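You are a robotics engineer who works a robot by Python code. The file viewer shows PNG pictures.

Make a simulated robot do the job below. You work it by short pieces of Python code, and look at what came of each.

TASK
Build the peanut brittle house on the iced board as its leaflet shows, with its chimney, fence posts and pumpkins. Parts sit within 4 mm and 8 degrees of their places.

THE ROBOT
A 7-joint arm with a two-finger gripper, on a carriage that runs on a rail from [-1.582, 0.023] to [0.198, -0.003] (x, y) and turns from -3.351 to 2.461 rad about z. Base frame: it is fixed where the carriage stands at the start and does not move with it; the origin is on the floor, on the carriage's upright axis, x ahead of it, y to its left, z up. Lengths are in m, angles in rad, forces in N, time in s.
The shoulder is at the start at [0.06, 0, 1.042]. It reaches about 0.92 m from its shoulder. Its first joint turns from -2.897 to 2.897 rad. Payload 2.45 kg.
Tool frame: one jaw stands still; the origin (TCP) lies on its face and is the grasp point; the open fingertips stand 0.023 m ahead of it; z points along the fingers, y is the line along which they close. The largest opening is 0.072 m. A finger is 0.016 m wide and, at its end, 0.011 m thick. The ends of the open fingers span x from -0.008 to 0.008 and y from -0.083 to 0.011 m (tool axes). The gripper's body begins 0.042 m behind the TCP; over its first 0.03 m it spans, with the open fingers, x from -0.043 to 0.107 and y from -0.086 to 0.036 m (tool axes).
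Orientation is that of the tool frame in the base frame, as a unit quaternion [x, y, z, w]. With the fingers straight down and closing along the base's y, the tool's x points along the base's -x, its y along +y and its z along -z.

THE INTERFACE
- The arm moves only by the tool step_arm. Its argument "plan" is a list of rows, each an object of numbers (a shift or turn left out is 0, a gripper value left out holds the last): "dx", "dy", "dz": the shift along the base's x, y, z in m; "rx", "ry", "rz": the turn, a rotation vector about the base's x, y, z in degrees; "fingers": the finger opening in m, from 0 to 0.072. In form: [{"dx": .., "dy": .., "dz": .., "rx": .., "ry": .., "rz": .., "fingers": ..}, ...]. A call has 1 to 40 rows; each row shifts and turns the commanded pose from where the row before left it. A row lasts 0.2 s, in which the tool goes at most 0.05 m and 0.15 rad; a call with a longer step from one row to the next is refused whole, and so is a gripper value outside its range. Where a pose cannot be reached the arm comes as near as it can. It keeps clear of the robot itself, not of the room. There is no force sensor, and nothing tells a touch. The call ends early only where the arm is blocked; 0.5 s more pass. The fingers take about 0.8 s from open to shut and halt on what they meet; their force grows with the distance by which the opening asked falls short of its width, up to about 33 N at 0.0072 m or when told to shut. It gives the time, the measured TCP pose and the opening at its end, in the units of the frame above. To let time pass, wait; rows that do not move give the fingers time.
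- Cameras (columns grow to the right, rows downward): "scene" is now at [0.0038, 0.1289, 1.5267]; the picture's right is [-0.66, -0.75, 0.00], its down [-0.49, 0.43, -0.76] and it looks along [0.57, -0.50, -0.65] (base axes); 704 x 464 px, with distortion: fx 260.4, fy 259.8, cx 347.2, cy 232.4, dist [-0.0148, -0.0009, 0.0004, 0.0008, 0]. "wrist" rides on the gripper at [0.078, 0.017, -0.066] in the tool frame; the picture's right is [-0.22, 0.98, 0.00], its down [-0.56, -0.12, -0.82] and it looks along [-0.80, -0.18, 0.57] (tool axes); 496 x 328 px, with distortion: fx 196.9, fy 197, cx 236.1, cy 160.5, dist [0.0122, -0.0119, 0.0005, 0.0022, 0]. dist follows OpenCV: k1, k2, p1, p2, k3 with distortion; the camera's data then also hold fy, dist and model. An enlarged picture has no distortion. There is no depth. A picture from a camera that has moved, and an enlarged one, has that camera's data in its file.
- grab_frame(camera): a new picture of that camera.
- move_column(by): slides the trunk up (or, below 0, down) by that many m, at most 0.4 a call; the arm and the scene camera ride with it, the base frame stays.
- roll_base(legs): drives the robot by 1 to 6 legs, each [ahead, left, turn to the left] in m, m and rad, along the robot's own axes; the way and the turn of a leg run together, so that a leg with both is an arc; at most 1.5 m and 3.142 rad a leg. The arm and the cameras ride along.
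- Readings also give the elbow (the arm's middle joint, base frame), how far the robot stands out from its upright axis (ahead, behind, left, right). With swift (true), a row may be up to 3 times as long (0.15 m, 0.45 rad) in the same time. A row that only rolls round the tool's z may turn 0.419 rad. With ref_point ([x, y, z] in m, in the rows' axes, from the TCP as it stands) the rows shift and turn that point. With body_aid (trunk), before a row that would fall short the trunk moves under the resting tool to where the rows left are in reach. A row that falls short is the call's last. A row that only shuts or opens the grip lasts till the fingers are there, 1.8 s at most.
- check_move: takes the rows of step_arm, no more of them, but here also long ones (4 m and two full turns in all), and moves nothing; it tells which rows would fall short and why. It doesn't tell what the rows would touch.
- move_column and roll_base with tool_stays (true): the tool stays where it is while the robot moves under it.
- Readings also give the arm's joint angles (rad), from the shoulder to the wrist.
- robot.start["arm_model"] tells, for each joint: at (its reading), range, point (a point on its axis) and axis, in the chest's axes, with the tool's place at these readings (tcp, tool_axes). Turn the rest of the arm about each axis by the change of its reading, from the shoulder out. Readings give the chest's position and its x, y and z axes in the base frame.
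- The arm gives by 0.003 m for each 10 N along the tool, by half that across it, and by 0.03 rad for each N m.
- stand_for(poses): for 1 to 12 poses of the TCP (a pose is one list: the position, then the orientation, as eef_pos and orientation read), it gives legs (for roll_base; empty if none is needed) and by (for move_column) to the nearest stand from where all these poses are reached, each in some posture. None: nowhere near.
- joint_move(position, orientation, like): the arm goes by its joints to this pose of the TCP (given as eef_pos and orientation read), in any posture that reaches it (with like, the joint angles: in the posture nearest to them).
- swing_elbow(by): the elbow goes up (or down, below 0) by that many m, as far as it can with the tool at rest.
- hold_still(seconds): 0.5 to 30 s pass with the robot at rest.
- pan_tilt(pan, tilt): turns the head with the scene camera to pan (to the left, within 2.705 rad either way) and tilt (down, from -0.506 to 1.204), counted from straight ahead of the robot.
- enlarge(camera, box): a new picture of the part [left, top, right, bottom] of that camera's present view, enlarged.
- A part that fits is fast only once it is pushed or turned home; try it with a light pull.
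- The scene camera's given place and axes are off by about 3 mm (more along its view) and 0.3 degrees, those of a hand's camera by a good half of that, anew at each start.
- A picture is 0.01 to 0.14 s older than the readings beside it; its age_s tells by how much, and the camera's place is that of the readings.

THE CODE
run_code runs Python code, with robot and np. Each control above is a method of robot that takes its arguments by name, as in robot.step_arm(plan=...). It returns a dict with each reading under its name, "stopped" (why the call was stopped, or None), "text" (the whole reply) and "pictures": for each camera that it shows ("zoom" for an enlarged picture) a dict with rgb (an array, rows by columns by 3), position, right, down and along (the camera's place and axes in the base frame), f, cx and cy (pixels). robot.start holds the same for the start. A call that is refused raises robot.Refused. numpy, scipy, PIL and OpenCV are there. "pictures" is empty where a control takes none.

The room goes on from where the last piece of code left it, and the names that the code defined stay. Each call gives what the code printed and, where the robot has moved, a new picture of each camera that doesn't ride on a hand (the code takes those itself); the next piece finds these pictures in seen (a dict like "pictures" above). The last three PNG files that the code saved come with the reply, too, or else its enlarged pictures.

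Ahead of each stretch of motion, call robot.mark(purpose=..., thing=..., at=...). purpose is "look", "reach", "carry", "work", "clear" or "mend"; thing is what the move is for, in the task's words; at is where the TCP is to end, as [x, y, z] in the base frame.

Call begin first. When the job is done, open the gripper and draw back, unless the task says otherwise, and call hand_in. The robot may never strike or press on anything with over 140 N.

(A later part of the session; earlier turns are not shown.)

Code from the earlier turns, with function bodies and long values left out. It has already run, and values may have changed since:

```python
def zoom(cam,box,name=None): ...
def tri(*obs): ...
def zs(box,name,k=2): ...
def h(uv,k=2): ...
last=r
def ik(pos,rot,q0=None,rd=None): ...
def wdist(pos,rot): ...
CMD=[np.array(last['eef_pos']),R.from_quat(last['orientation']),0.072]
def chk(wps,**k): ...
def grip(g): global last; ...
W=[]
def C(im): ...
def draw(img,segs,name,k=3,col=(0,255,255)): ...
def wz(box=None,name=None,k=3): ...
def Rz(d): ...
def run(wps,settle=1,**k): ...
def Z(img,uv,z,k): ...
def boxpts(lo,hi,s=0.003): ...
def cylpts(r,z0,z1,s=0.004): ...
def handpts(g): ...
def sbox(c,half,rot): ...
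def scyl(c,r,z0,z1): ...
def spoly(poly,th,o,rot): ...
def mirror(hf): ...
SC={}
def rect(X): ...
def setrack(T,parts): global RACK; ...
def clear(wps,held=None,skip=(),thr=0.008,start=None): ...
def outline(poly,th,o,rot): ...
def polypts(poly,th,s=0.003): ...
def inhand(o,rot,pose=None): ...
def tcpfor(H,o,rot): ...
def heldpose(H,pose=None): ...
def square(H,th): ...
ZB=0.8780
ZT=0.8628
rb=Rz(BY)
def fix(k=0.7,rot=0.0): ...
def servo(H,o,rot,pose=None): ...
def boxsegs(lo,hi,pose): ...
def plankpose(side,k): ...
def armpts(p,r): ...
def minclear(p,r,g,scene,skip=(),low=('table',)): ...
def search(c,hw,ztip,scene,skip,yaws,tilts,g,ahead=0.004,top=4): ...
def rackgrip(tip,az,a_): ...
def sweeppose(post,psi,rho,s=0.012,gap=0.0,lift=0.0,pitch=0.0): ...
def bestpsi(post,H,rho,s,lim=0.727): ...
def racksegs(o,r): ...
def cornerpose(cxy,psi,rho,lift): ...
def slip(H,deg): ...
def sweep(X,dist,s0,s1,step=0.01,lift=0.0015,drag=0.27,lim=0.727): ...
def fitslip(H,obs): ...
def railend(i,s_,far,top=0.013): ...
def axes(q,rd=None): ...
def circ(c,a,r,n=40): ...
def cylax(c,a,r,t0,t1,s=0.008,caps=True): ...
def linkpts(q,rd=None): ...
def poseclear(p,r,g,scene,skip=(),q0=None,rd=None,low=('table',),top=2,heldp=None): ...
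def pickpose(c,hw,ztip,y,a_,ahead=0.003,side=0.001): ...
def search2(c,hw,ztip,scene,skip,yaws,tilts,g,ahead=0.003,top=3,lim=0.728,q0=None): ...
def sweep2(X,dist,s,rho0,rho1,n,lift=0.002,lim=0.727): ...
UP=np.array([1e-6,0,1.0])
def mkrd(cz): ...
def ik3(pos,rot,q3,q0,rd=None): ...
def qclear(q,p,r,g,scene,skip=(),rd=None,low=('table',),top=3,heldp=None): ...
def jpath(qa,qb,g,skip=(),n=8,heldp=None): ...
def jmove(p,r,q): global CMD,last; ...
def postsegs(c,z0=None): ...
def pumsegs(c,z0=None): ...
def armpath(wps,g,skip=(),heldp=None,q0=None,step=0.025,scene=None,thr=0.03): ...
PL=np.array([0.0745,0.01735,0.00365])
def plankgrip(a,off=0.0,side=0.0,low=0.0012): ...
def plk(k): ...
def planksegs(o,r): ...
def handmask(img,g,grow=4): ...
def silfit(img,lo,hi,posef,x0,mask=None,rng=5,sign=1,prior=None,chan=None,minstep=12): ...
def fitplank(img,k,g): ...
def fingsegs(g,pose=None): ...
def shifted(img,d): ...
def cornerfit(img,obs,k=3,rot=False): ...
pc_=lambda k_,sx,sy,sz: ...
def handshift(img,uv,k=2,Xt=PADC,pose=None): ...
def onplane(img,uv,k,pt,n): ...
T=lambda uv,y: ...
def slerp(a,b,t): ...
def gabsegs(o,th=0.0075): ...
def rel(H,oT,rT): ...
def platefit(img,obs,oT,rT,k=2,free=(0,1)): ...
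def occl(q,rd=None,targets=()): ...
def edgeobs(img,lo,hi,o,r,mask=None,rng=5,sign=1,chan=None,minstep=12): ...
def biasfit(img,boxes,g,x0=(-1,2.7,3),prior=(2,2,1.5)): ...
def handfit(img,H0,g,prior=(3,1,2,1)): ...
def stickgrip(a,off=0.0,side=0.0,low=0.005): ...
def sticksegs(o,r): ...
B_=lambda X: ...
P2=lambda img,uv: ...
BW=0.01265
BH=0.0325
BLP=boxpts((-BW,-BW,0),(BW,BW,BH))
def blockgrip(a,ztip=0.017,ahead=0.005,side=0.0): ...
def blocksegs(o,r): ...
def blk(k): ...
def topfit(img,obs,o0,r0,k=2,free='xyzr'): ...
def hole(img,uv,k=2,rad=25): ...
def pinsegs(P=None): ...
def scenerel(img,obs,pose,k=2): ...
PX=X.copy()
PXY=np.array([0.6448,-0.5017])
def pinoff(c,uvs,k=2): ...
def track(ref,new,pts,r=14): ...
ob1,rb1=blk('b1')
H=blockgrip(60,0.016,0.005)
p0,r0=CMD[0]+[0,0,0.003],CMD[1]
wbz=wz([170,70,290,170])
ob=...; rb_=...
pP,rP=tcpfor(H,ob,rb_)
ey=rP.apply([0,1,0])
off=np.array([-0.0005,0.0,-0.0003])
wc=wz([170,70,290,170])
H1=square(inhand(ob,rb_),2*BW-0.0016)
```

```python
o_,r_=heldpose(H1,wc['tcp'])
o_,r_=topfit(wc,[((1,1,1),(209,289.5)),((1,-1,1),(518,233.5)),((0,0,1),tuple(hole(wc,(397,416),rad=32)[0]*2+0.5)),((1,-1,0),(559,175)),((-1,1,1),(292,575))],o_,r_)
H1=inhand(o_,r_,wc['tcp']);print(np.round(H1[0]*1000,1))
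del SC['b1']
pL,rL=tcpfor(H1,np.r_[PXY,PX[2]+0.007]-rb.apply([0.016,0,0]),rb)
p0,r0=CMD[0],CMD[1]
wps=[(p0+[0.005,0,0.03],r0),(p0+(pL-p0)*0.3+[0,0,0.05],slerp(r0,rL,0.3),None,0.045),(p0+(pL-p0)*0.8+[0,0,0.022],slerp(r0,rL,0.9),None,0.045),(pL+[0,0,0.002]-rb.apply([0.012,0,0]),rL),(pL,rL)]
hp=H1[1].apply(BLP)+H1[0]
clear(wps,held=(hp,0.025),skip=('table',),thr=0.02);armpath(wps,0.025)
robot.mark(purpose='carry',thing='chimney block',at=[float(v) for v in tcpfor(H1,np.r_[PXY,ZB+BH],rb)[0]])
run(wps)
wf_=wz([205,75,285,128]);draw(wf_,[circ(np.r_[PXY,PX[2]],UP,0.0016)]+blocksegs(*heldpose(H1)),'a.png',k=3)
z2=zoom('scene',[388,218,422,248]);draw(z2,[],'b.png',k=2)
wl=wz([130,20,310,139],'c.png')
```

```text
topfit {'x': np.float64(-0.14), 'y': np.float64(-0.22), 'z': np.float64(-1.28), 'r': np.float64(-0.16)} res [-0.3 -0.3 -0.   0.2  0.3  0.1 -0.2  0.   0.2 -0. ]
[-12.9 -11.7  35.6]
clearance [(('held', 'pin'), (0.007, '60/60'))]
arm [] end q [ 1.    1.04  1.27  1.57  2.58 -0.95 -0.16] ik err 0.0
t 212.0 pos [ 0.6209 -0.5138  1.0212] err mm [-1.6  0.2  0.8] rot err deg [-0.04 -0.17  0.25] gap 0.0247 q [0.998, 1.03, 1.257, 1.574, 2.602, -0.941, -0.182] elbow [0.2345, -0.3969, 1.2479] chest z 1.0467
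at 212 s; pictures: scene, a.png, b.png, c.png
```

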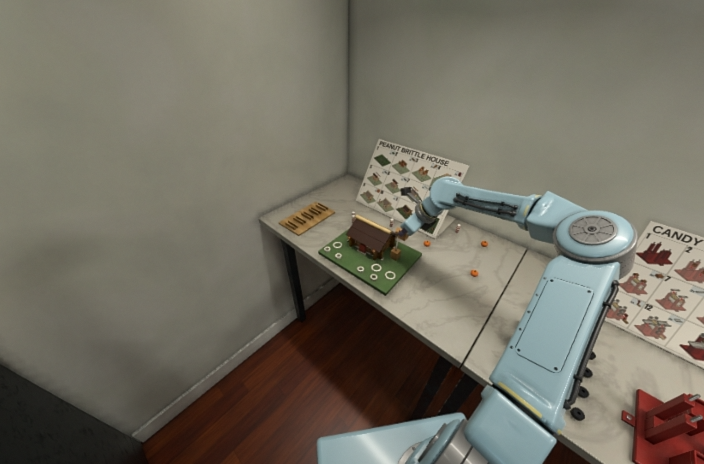

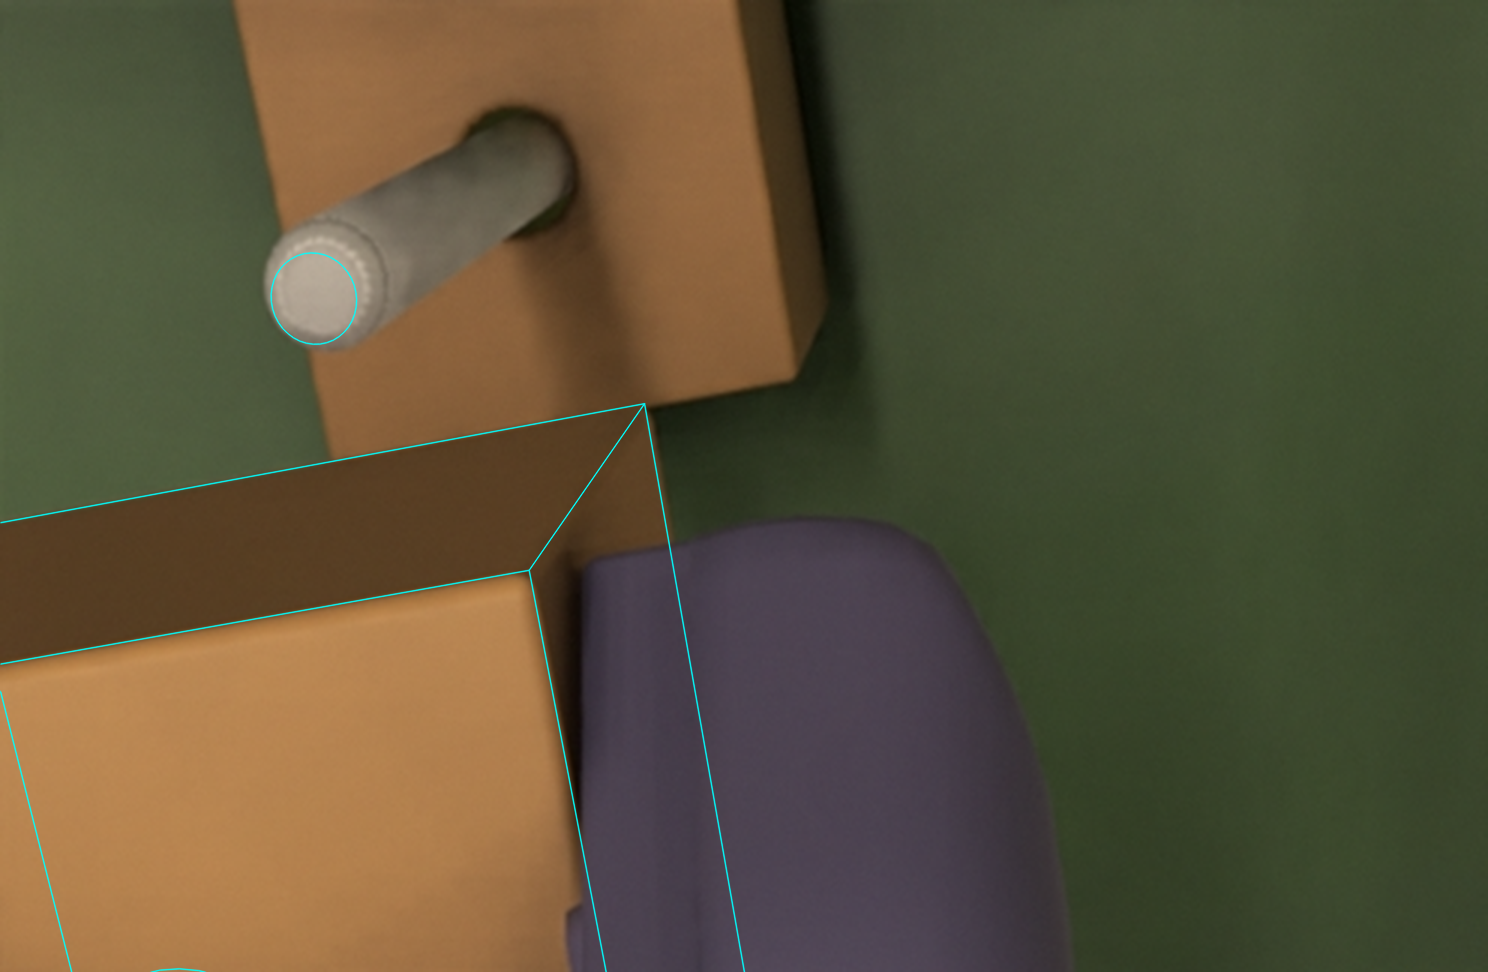

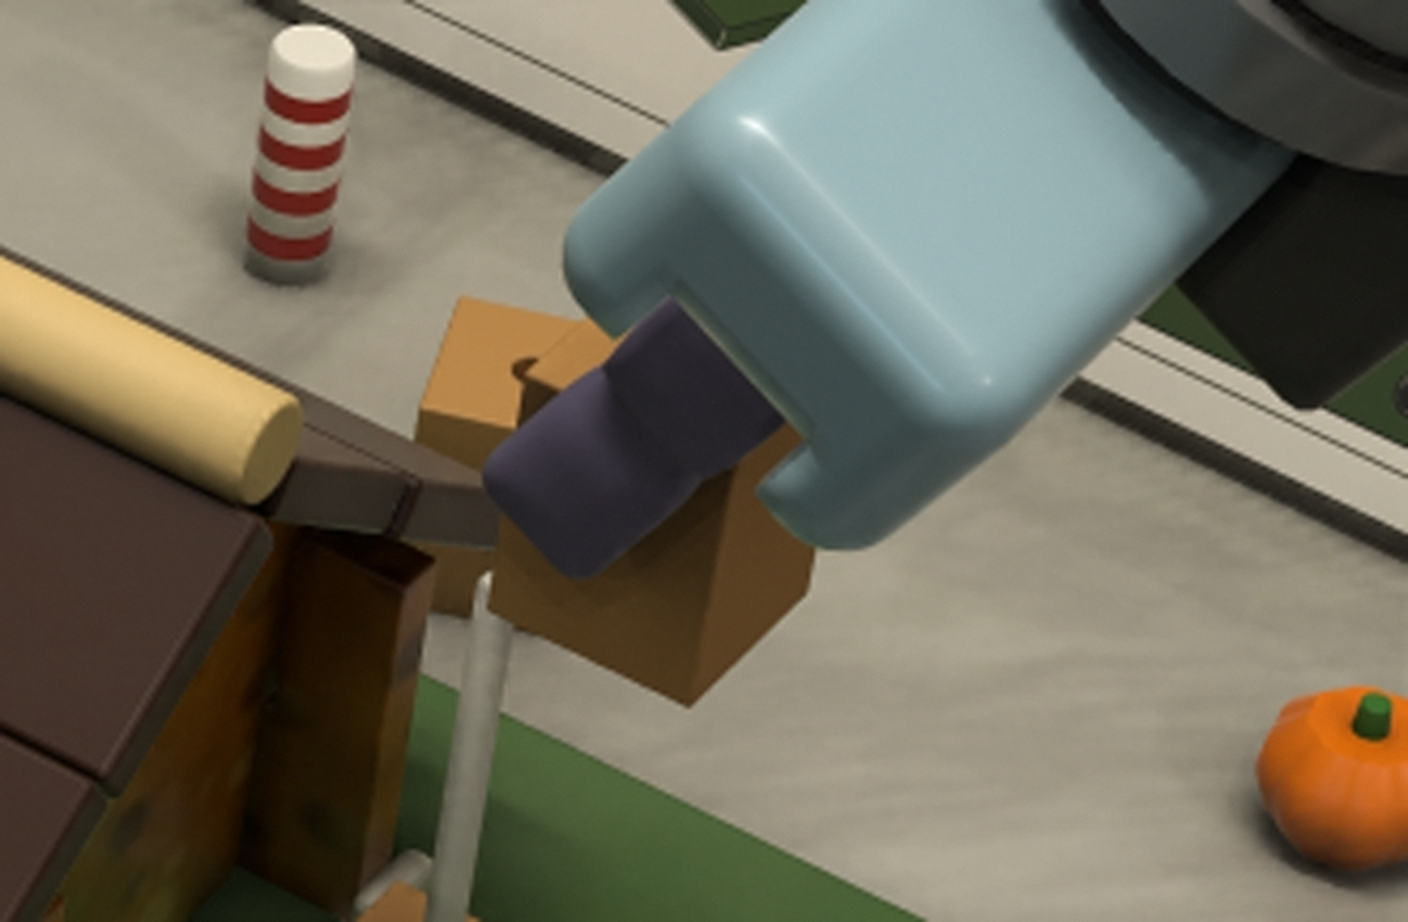

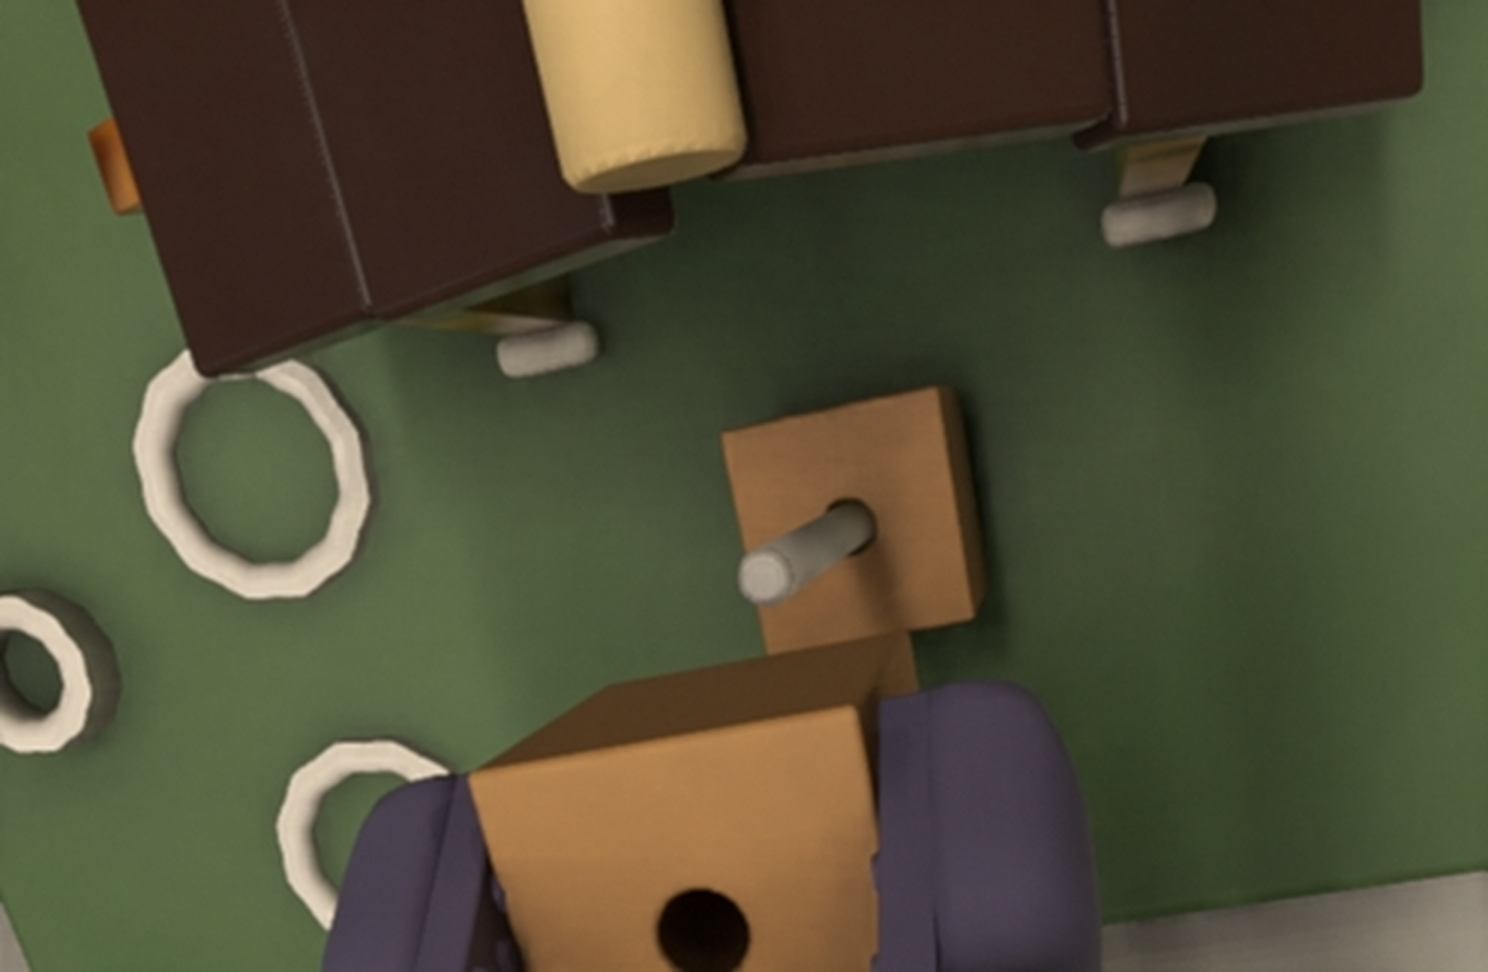

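```python
bp=heldpose(H1,wf_['tcp'])
c2=scenerel(z2,[((-1,1,0),(689,708)),((-1,-1,0),(808,593)),((1,1,1),(522,376)),((1,1,0),(487,611))],bp)
X,res=tri((c2,h((498.5,580),2)),(C(wf_),h((320,288),3)));print(X,res,'pin top - block bottom (board axes)',np.round(rb.inv().apply(X-bp[0])*1000,2))
PX2=X.copy()
LM3=[Z(wl,uv,z_,3) for uv,z_ in (((548,349),ZB+0.007),((1158,214),ZB+0.007),((655,178),0.979),((645,228),0.970),((1415,90),0.935))]
p1,r1=tcpfor(H1,PX2+[0,0,0.0015],rb)
run([(p1+[0.0003,0,0],r1,None,0.01)])
wn=wz([130,20,310,139],'a.png');d_=track(wl,wn,LM3);rel(H1,PX2-d_,rb)
```

```text
scene shift [-1.5  1.8 -2.9] res [-0.3 -0.7 -1.5 -0.4  1.6  1.6  0.2 -0.6]
[ 0.6453 -0.5021  0.9767] [0.2, 0.2] pin top - block bottom (board axes) [18.1  -0.61 -7.15]
t 213.0 pos [ 0.6382 -0.514   1.0153] err mm [-1.1 -0.1 -0.2] rot err deg [ 0.06 -0.19  0.19] gap 0.0247 q [0.951, 1.044, 1.237, 1.539, 2.594, -0.937, -0.169] elbow [0.2478, -0.3994, 1.2378] chest z 1.0467
    [-0.02  0.07] 0.9
    [0.45 2.56] 0.9
    [ 0.22 -0.02] 0.86
    [-0.17 -0.07] 0.99
off (len,up,normal) mm [-0.6  0.6  1.4] deg [ 0.05 -0.2   0.19]
at 213 s; pictures: scene, a.png
```

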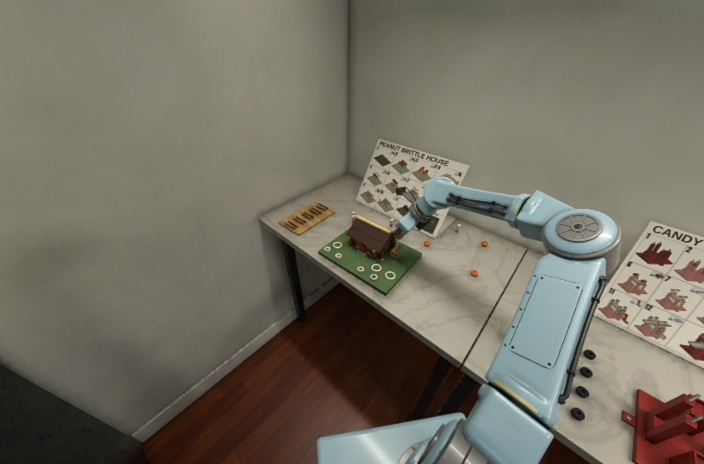

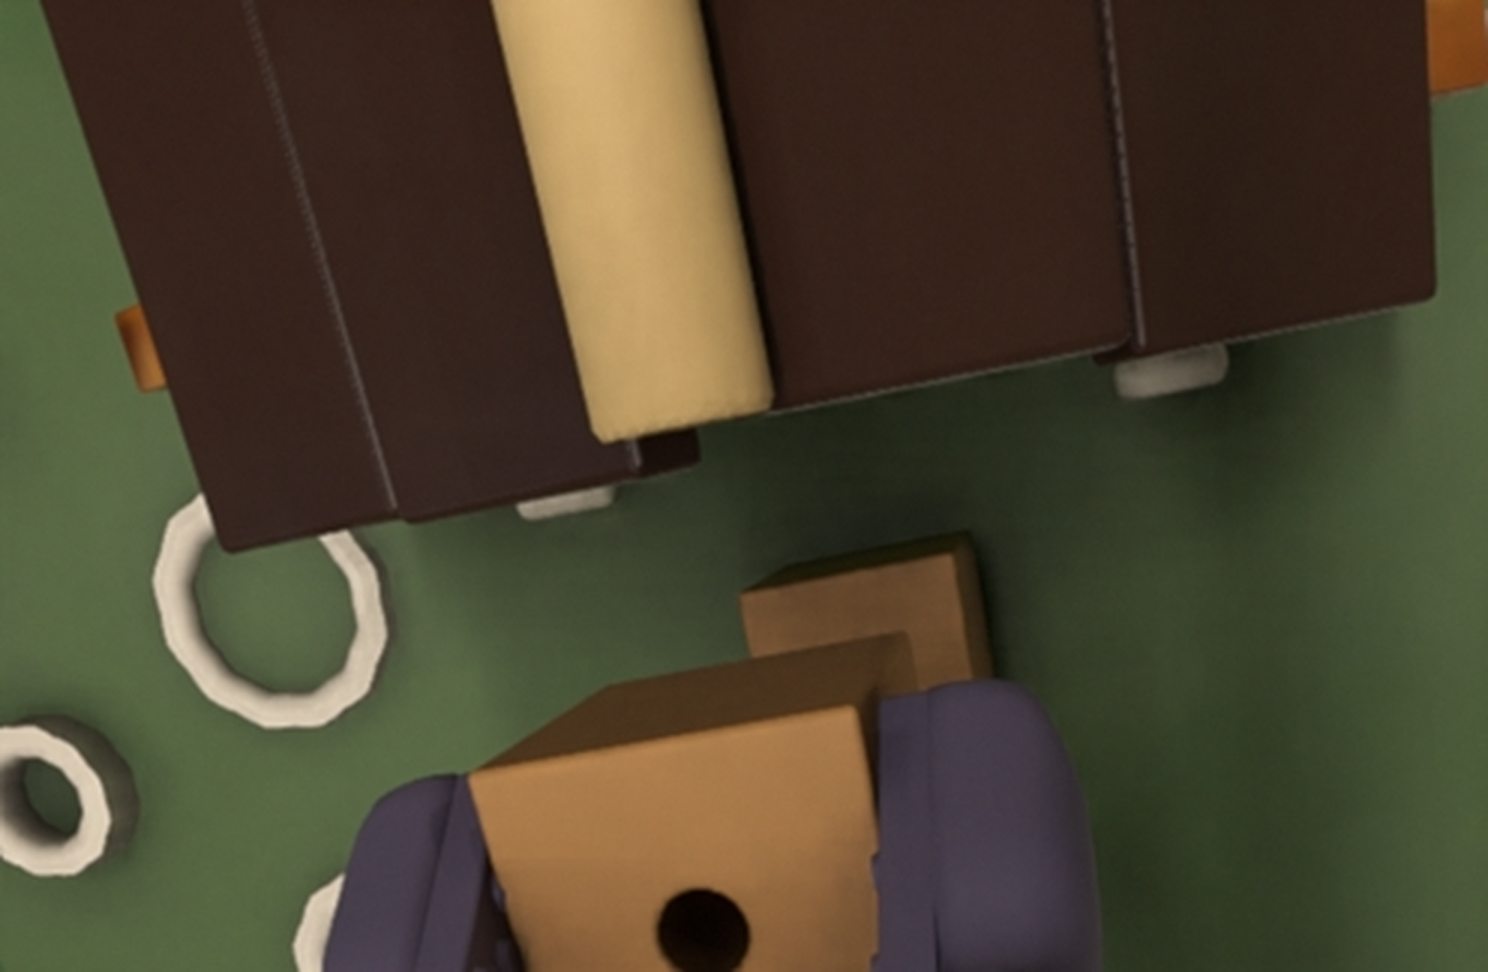

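```python
wroof=wn
for nm,uv,z_ in (('fl eave',(230,551),0.937),('fl seam',(396,519),0.957),('fu seam',(408,522),0.957),('fu top',(636,476),0.974),('ru top',(775,412),0.974),('ru seam',(1125,347),0.957),('rl seam',(1110,362),0.952),('rl eave',(1432,298),0.937),('stick l',(604,442),0.982),('stick r',(770,407),0.982),('stop f',(566,513),ZB+0.006),('stop r',(1172,392),ZB+0.006),('c1',(741,595),ZB+BH+0.002),('c1',(953,553),ZB+BH+0.002)):
    print(nm,B_(Z(wroof,uv,z_,3)))
print('pin',B_(PX2),'PL',PL)
wh0=wz([170,70,290,170])
run([(CMD[0]+[0.0004,0,-0.009],CMD[1],None,0.003)])
rel(H1,PX2,rb)
wh=wz([170,70,290,170],'a.png',k=2);print(hole(wh0,(397,416),rad=32)[0],hole(wh,(397,416),rad=32)[0])
```

```text
fl eave [-76.2  60.6  59. ]
fl seam [-76.5  33.4  79. ]
fu seam [-76.9  32.3  79. ]
fu top [-77.    5.8  96. ]
ru top [-74.6  -6.1  96. ]
ru seam [-74.8 -33.5  79. ]
rl seam [-75.7 -32.2  74. ]
rl eave [-75.7 -62.1  59. ]
stick l [-74.4   5.6 104. ]
stick r [-74.4  -7.2 104. ]
stop f [-79.5  39.9   6. ]
stop r [-79.7 -40.6   6. ]
c1 [-91.8  12.6  34.5]
c1 [-91.6 -12.8  34.5]
pin [-103.8   -1.2   98.7] PL [0.0745 0.0174 0.0037]
t 214.2 pos [ 0.6398 -0.5147  1.0066] err mm [ 0.1 -0.7  0.1] rot err deg [-0.02 -0.03 -0.21] gap 0.0247 q [0.944, 1.051, 1.223, 1.545, 2.574, -0.918, -0.162] elbow [0.2514, -0.4031, 1.2365] chest z 1.0467
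off (len,up,normal) mm [ 0.8 -0.8 -7.4] deg [-0.02 -0.03 -0.21]
[198.1066 208.0264] [198.0693 208.0534]
at 214 s; pictures: scene, a.png
```

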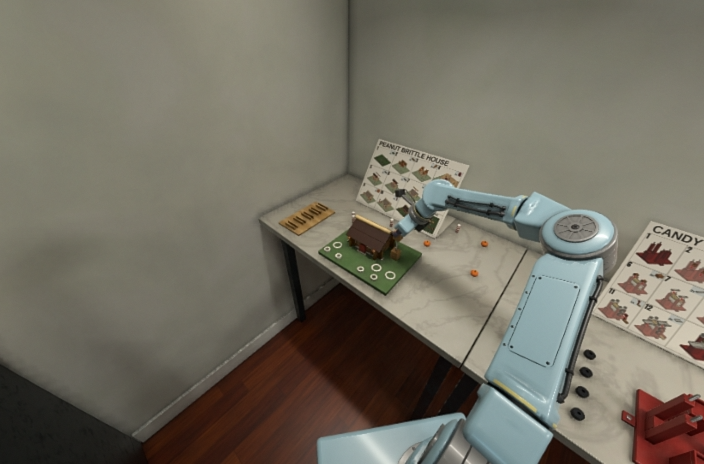

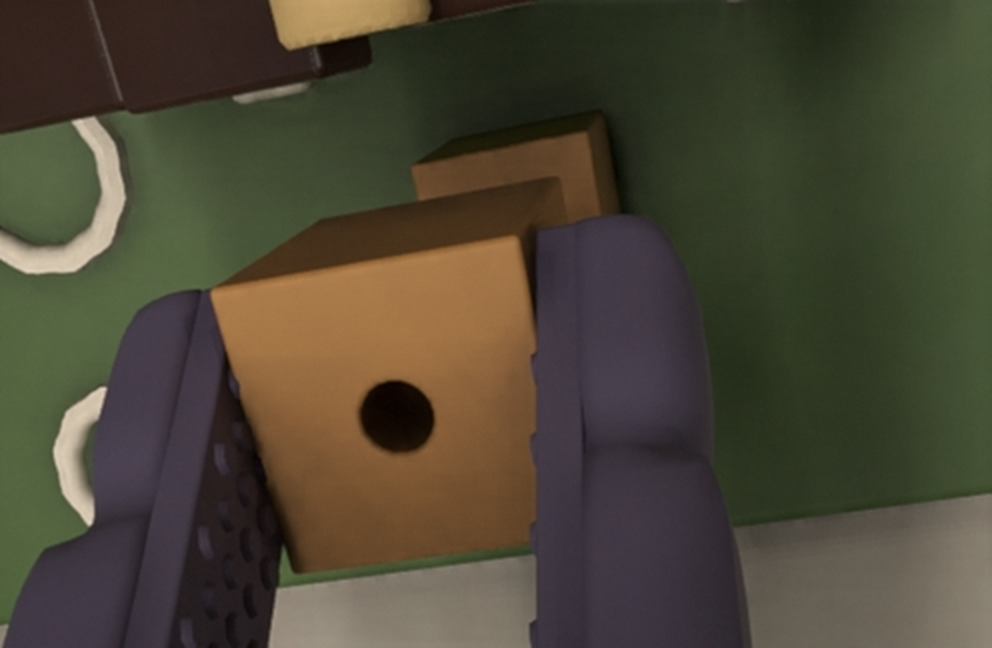

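```python
pe,re_=tcpfor(H1,np.r_[0.6451,-0.5018,ZB+BH+0.0042],rb)
run([(np.r_[pe[:2],CMD[0][2]-0.008],re_,None,0.008),(pe+[0,0,0.006],re_,None,0.015),(pe,re_)])
rel(H1,np.r_[PX2[:2],ZB+BH],rb)
z3=zoom('scene',[378,228,418,262]);draw(z3,[],'b.png',k=2)
wh=wz([170,70,290,170],'a.png',k=2)
```

```text
t 215.7 pos [ 0.6389 -0.514   0.9537] err mm [ 0.1 -0.3  1.7] rot err deg [ 0.08 -0.2  -0.27] gap 0.0247 q [0.937, 1.121, 1.175, 1.585, 2.461, -0.82, -0.155] elbow [0.2531, -0.4147, 1.2079] chest z 1.0457
off (len,up,normal) mm [ 0.1 -0.   5.9] deg [ 0.07 -0.2  -0.27]
at 216 s; pictures: scene, b.png, a.png
```

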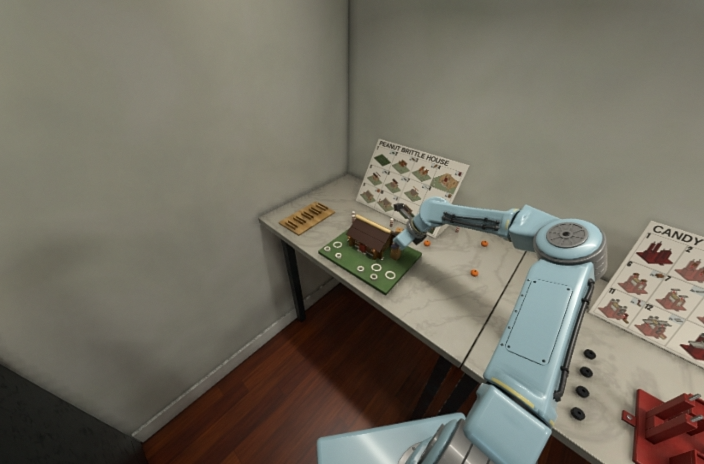

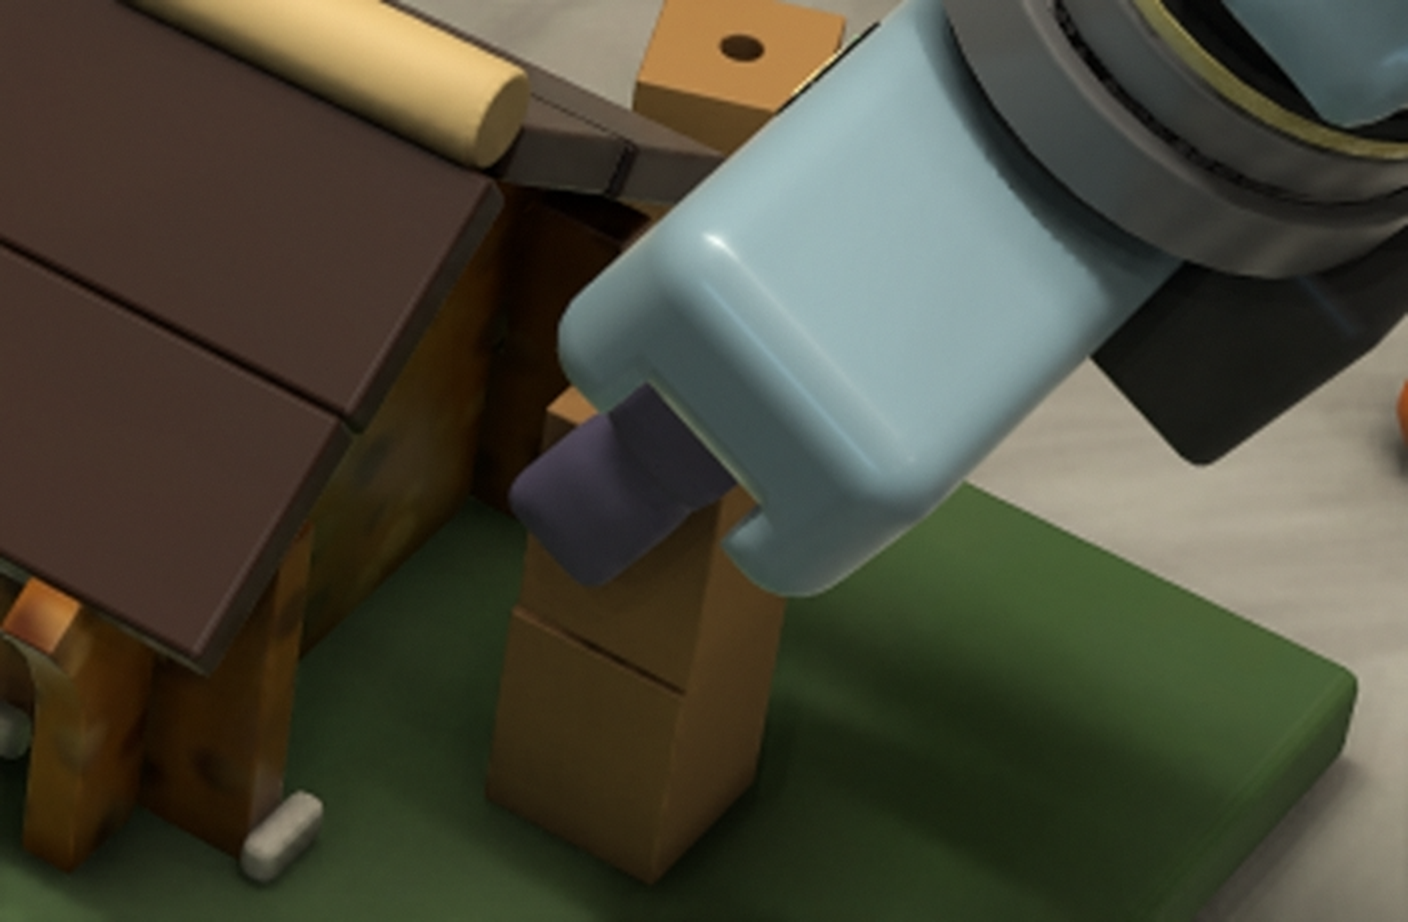

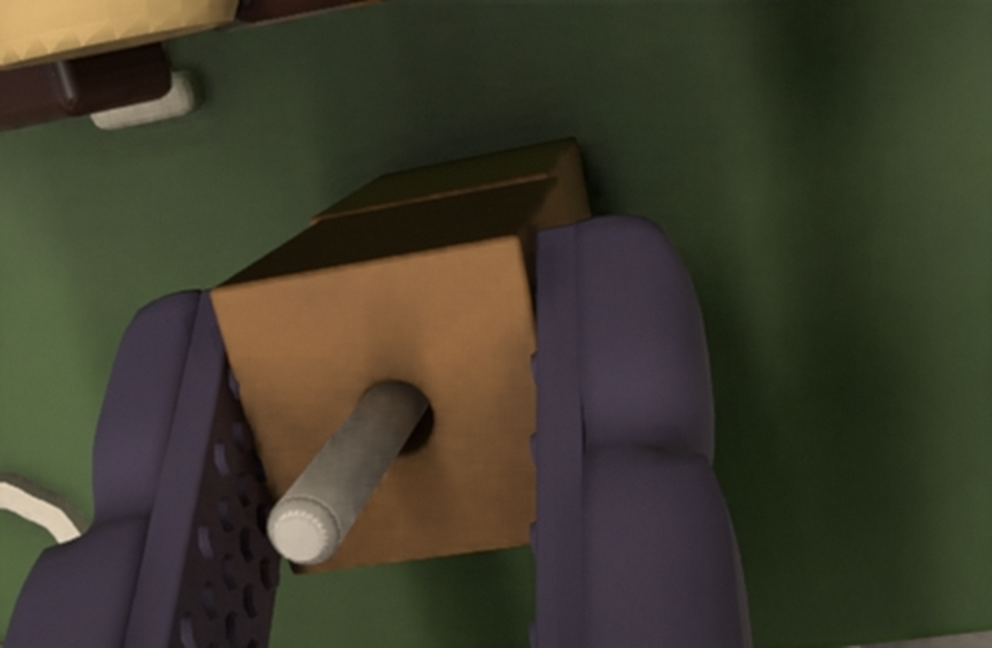

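```python
SC['c2']=sbox(np.r_[PXY,ZB+0.0335*1.5],(BW,BW,0.0335/2),rb)
ob3=np.r_[0.7115,-0.6274,ZT];rb3=Rz(21.8-90);qn=np.array(last['joint angles'])
for a in (55,60,65,70,75,80):
  for ah in (0.003,):
    H=blockgrip(a,0.017,ah);pP,rP=tcpfor(H,ob3,rb3);q=qn
    for t in np.linspace(0,1,8): q,e=ik(CMD[0]+(pP-CMD[0])*t,slerp(CMD[1],rP,t),q)
    print(a,round(wdist(pP,rP),4),round(wdist(pP+[0,0,0.1],rP),4),np.round(q,2),np.round(axes(q)[0][3],3),qclear(q,pP,rP,0.036,SC,skip=('b3',),top=4))
```

```text
55 0.6398 0.6479 [ 0.27  1.03  0.2   1.24  2.35 -0.49  1.17] [ 0.456 -0.338  1.222] [(-0.0035, 'body', 'rl'), (-0.0033, 'box', 'rl'), (0.0012, 'box', 'ru'), (0.0025, 'box', 'wr')]
60 0.6542 0.6635 [ 0.35  1.07  0.36  1.16  2.43 -0.67  1.09] [ 0.44  -0.356  1.209] [(-0.0034, 'box', 'rl'), (-0.0031, 'body', 'rl'), (0.003, 'box', 'gn'), (0.0093, 'box', 'ru')]
65 0.6694 0.6797 [ 0.39  1.12  0.47  1.06  2.52 -0.84  1.03] [ 0.434 -0.368  1.193] [(0.0003, 'box', 'rl'), (0.0017, 'body', 'rl'), (0.0021, 'box', 'gn'), (0.0155, 'body', 'gn')]
70 0.6853 0.6964 [ 0.4   1.17  0.55  0.95  2.62 -1.01  0.98] [ 0.434 -0.375  1.175] [(0.0035, 'box', 'gn'), (0.0072, 'box', 'rl'), (0.0075, 'body', 'rl'), (0.0216, 'body', 'gn')]
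75 0.7018 0.7133 [ 0.4   1.23  0.6   0.81  2.71 -1.2   0.95] [ 0.44  -0.379  1.154] [(0.0099, 'box', 'gn'), (0.0117, 'box', 'rl'), (0.0131, 'body', 'rl'), (0.027, 'mov', 'board')]
80 0.7186 0.7304 [ 0.37  1.3   0.66  0.62  2.81 -1.41  0.93] [ 0.454 -0.379  1.126] [(0.0165, 'box', 'gn'), (0.0178, 'box', 'rl'), (0.0187, 'body', 'rl'), (0.0274, 'mov', 'board')]
at 216 s; pictures: none, as the robot has not moved
```

```python
H=blockgrip(77,0.017,0.002);pP,rP=tcpfor(H,ob3,rb3);p0,r0=CMD[0]+[0,0,0.0017],CMD[1];ey=r0.apply([0,1,0]);eP=rP.apply([0,1,0])
wA=[(p0,r0,0.038),(p0,r0),(p0+ey*0.003,r0),(p0+ey*0.004+rb.apply([-0.028,0,0.022]),r0,None,0.02)]
wB=[(np.array([0.615,-0.565,1.0]),slerp(r0,rP,0.3)),(np.array([0.665,-0.622,0.985]),slerp(r0,rP,0.8)),(pP+[-0.003,-0.003,0.05]+eP*0.005,rP),(pP+[0,0,0.033]+eP*0.005,rP)]
wC=[(pP,rP)]
clear(wA+wB+wC,thr=0.015,skip=('table',));q=armpath(wA+wB+wC,0.038);chk(wA+wB+wC)
pL,rL=tcpfor(H,np.r_[PXY,PX[2]+0.008]-rb.apply([0.012,0,0]),rb)
wD=[(pP+[-0.004,-0.003,0.04],rP),(np.array([0.665,-0.615,1.0]),slerp(rP,rL,0.2)),(np.array([0.625,-0.555,1.03]),slerp(rP,rL,0.7)),(pL,rL)]
q=armpath(wA+wB+wC+wD,0.038);chk(wA+wB+wC+wD)
clear(wD,held=(H[1].apply(BLP)+H[0],0.025),start=(pP,rP,0.025),thr=0.015,skip=('table','b3'))
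q=armpath(wA+wB+wC+wD+[tcpfor(H,np.r_[PXY,ZB+0.07],rb)],0.038)
```

```text
clearance [(('fix', 'c2'), (-0.0009, '2/48')), (('fix', 'b3'), (0.0, '48/48')), (('mov', 'pin'), (0.0021, '15/48')), (('mov', 'c2'), (0.0101, '6/48')), (('mov', 'b3'), (0.0102, '45/48')), (('fix', 'pin'), (0.0103, '2/48')), (('box', 'gn'), (0.012, '48/48')), (('box', 'rl'), (0.0132, '48/48')), (('body', 'rl'), (0.0147, '48/48'))]
arm [] end q [ 0.39  1.25  0.63  0.75  2.74 -1.27  0.94] ik err 0.0
17 rows; max wrist dist 0.7107 every row is in reach
arm [] end q [ 0.82  0.98  1.14  1.4   2.7  -1.3  -0.03] ik err 0.0
29 rows; max wrist dist 0.7107 every row is in reach
clearance [(('held', 'pin'), (0.008, '41/41'))]
arm [] end q [ 0.78  1.03  1.1   1.41  2.64 -1.24 -0.02] ik err 0.0
at 216 s; pictures: scene
```

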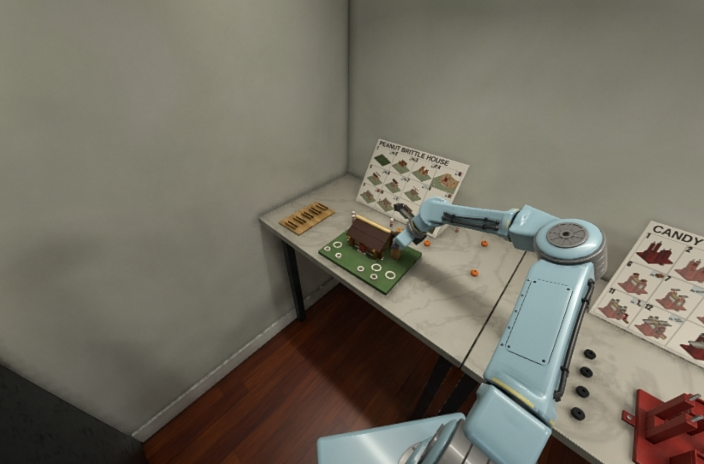

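```python
wA=[(p0,r0,0.038),(p0,r0),(p0+ey*0.003,r0),(p0+ey*0.004+rb.apply([-0.012,0,0.022]),r0,None,0.026),(p0+ey*0.004+rb.apply([-0.022,0,0.055]),r0)]
wB=[(np.array([0.625,-0.57,1.02]),slerp(r0,rP,0.35)),(np.array([0.67,-0.622,0.99]),slerp(r0,rP,0.8)),(pP+[-0.003,-0.003,0.052]+eP*0.005,rP),(pP+[0,0,0.035]+eP*0.005,rP)]
clear(wA+wB,thr=0.015,skip=('table',))
robot.mark(purpose='clear',thing='chimney block',at=[float(v) for v in wA[-1][0]])
run(wA,settle=0)
robot.mark(purpose='reach',thing='chimney block',at=[float(v) for v in pP])
run(wB)
wbz=wz([170,70,290,170]);draw(wbz,blocksegs(ob3,rb3),'b.png',k=2)
w2=wz(None,'a.png');z3=zs([370,205,440,275],'c.png')
```

```text
clearance [(('fix', 'c2'), (-0.0009, '2/47')), (('mov', 'c2'), (0.01, '6/47')), (('fix', 'pin'), (0.0103, '2/47'))]
t 217.2 pos [ 0.6173 -0.5189  1.0093] err mm [ 0.4 -0.6  0.6] rot err deg [-0.05 -0.2  -0.23] gap 0.038 q [1.005, 1.051, 1.255, 1.576, 2.574, -0.932, -0.176] elbow [0.2286, -0.4031, 1.2344] chest z 1.0455
t 220.1 pos [ 0.6944 -0.6301  0.9358] err mm [ 0.4  0.9 -1.4] rot err deg [ 0.05  0.13 -0.09] gap 0.038 q [0.466, 1.267, 0.918, 0.745, 2.538, -1.44, 1.061] elbow [0.4244, -0.3879, 1.1434] chest z 1.0469
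at 220 s; pictures: scene, b.png, a.png, c.png
```

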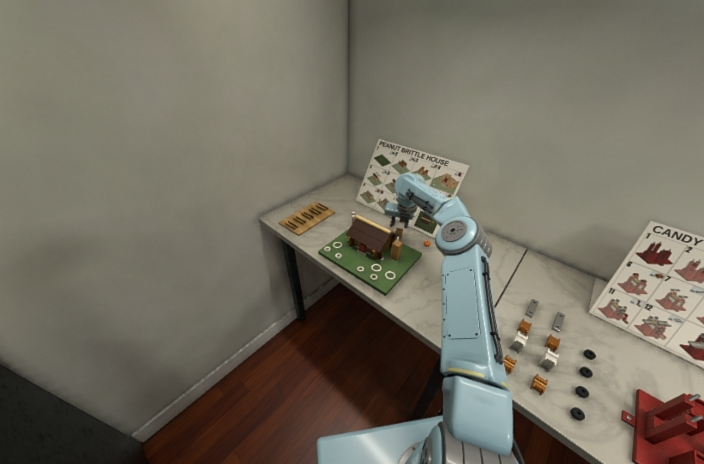

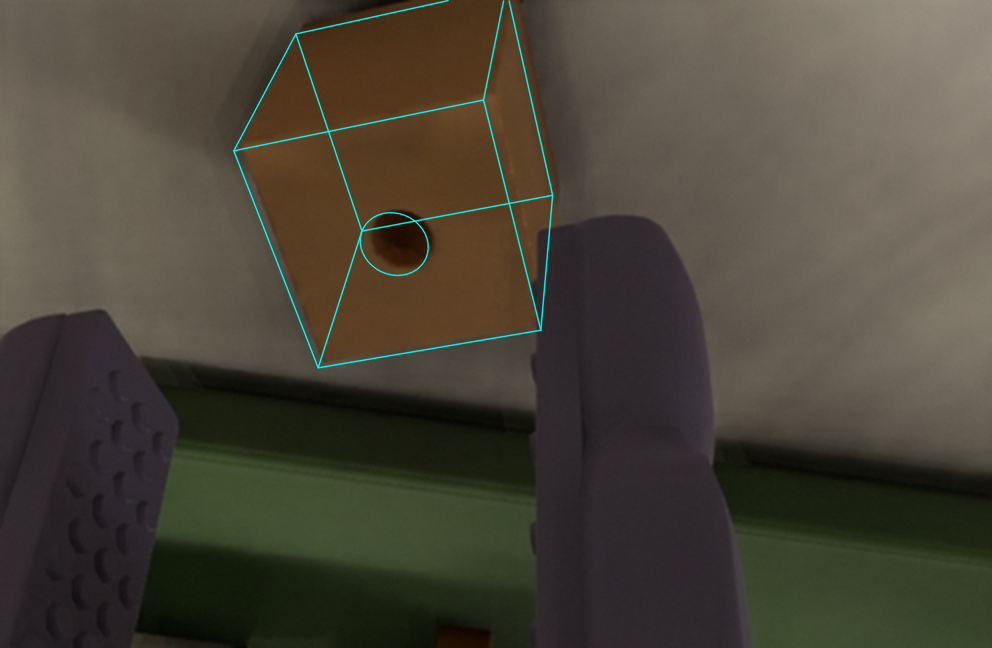

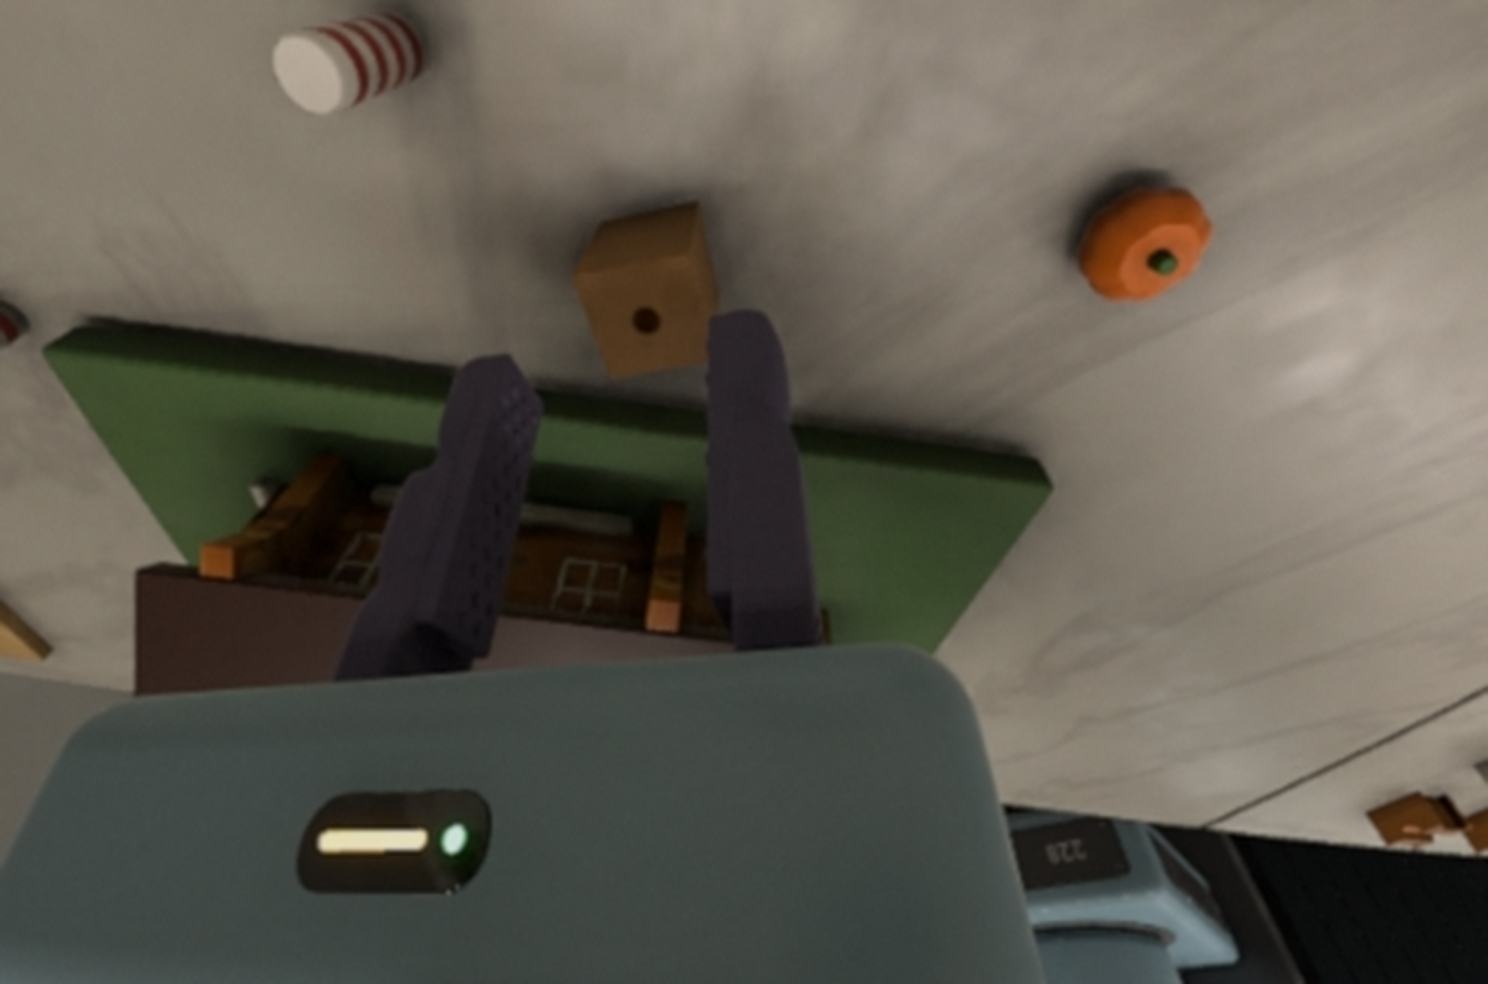

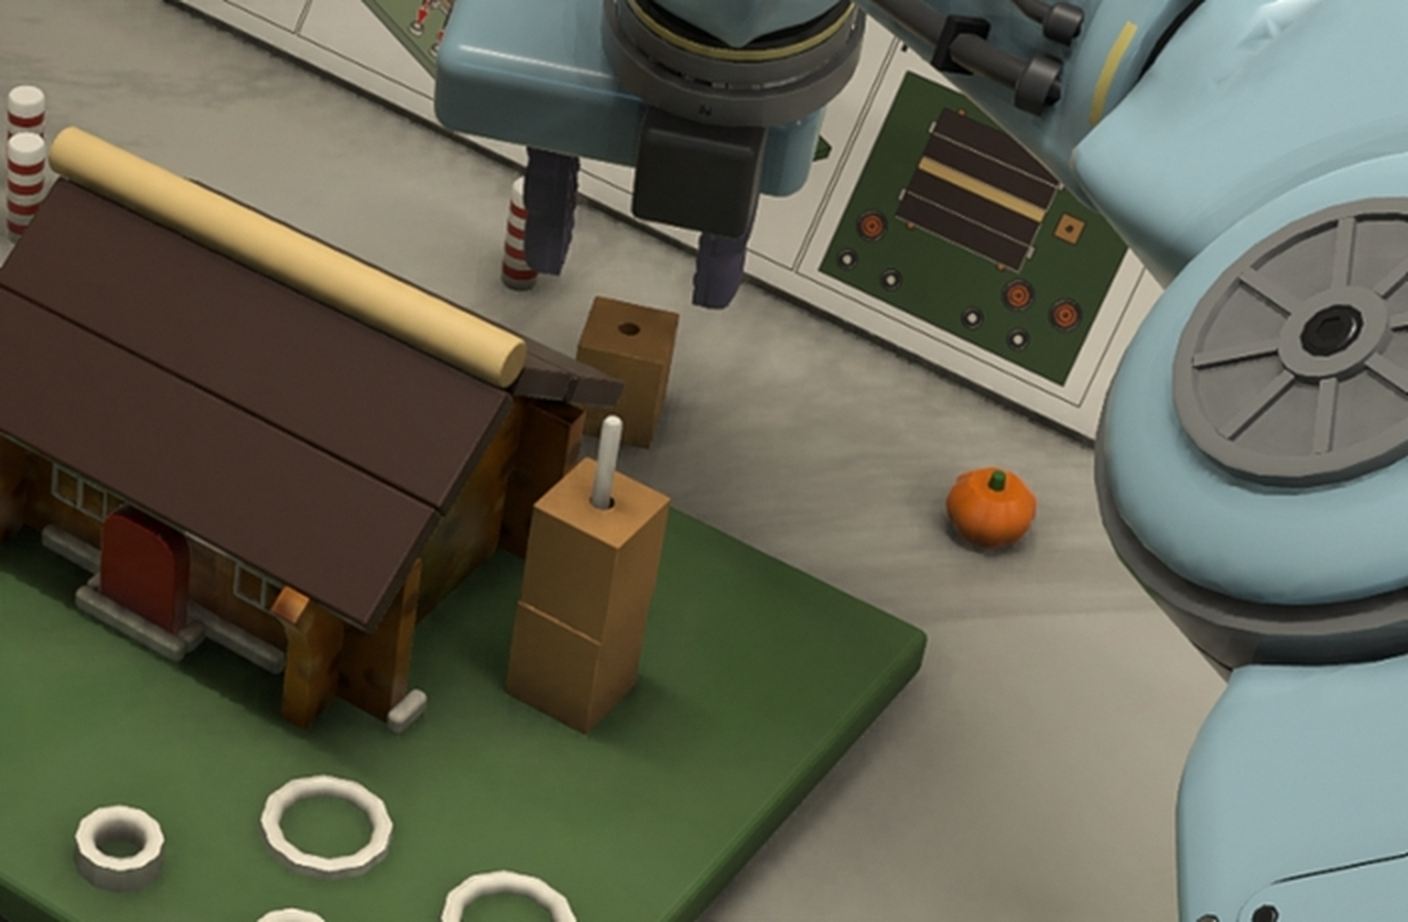

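```python
wbz=wz([170,55,290,155]);draw(wbz,[],'b.png',k=2)
wb0=W[-3]
ob,rb_=topfit(wb0,[((1,1,1),(243,147)),((-1,1,1),(326,363)),((0,0,1),tuple(hole(wb0,(402,239))[0]*2+0.5)),((1,1,0),(303,24))],ob3,rb3)
draw(wbz,blocksegs(ob,rb_),'c.png',k=2)
```

```text
topfit {'x': np.float64(-0.95), 'y': np.float64(-1.13), 'z': np.float64(0.58), 'r': np.float64(0.05)} res [-0.6 -1.7  0.   0.   0.6  0.4 -0.   1.5]
at 220 s; pictures: b.png, c.png
```

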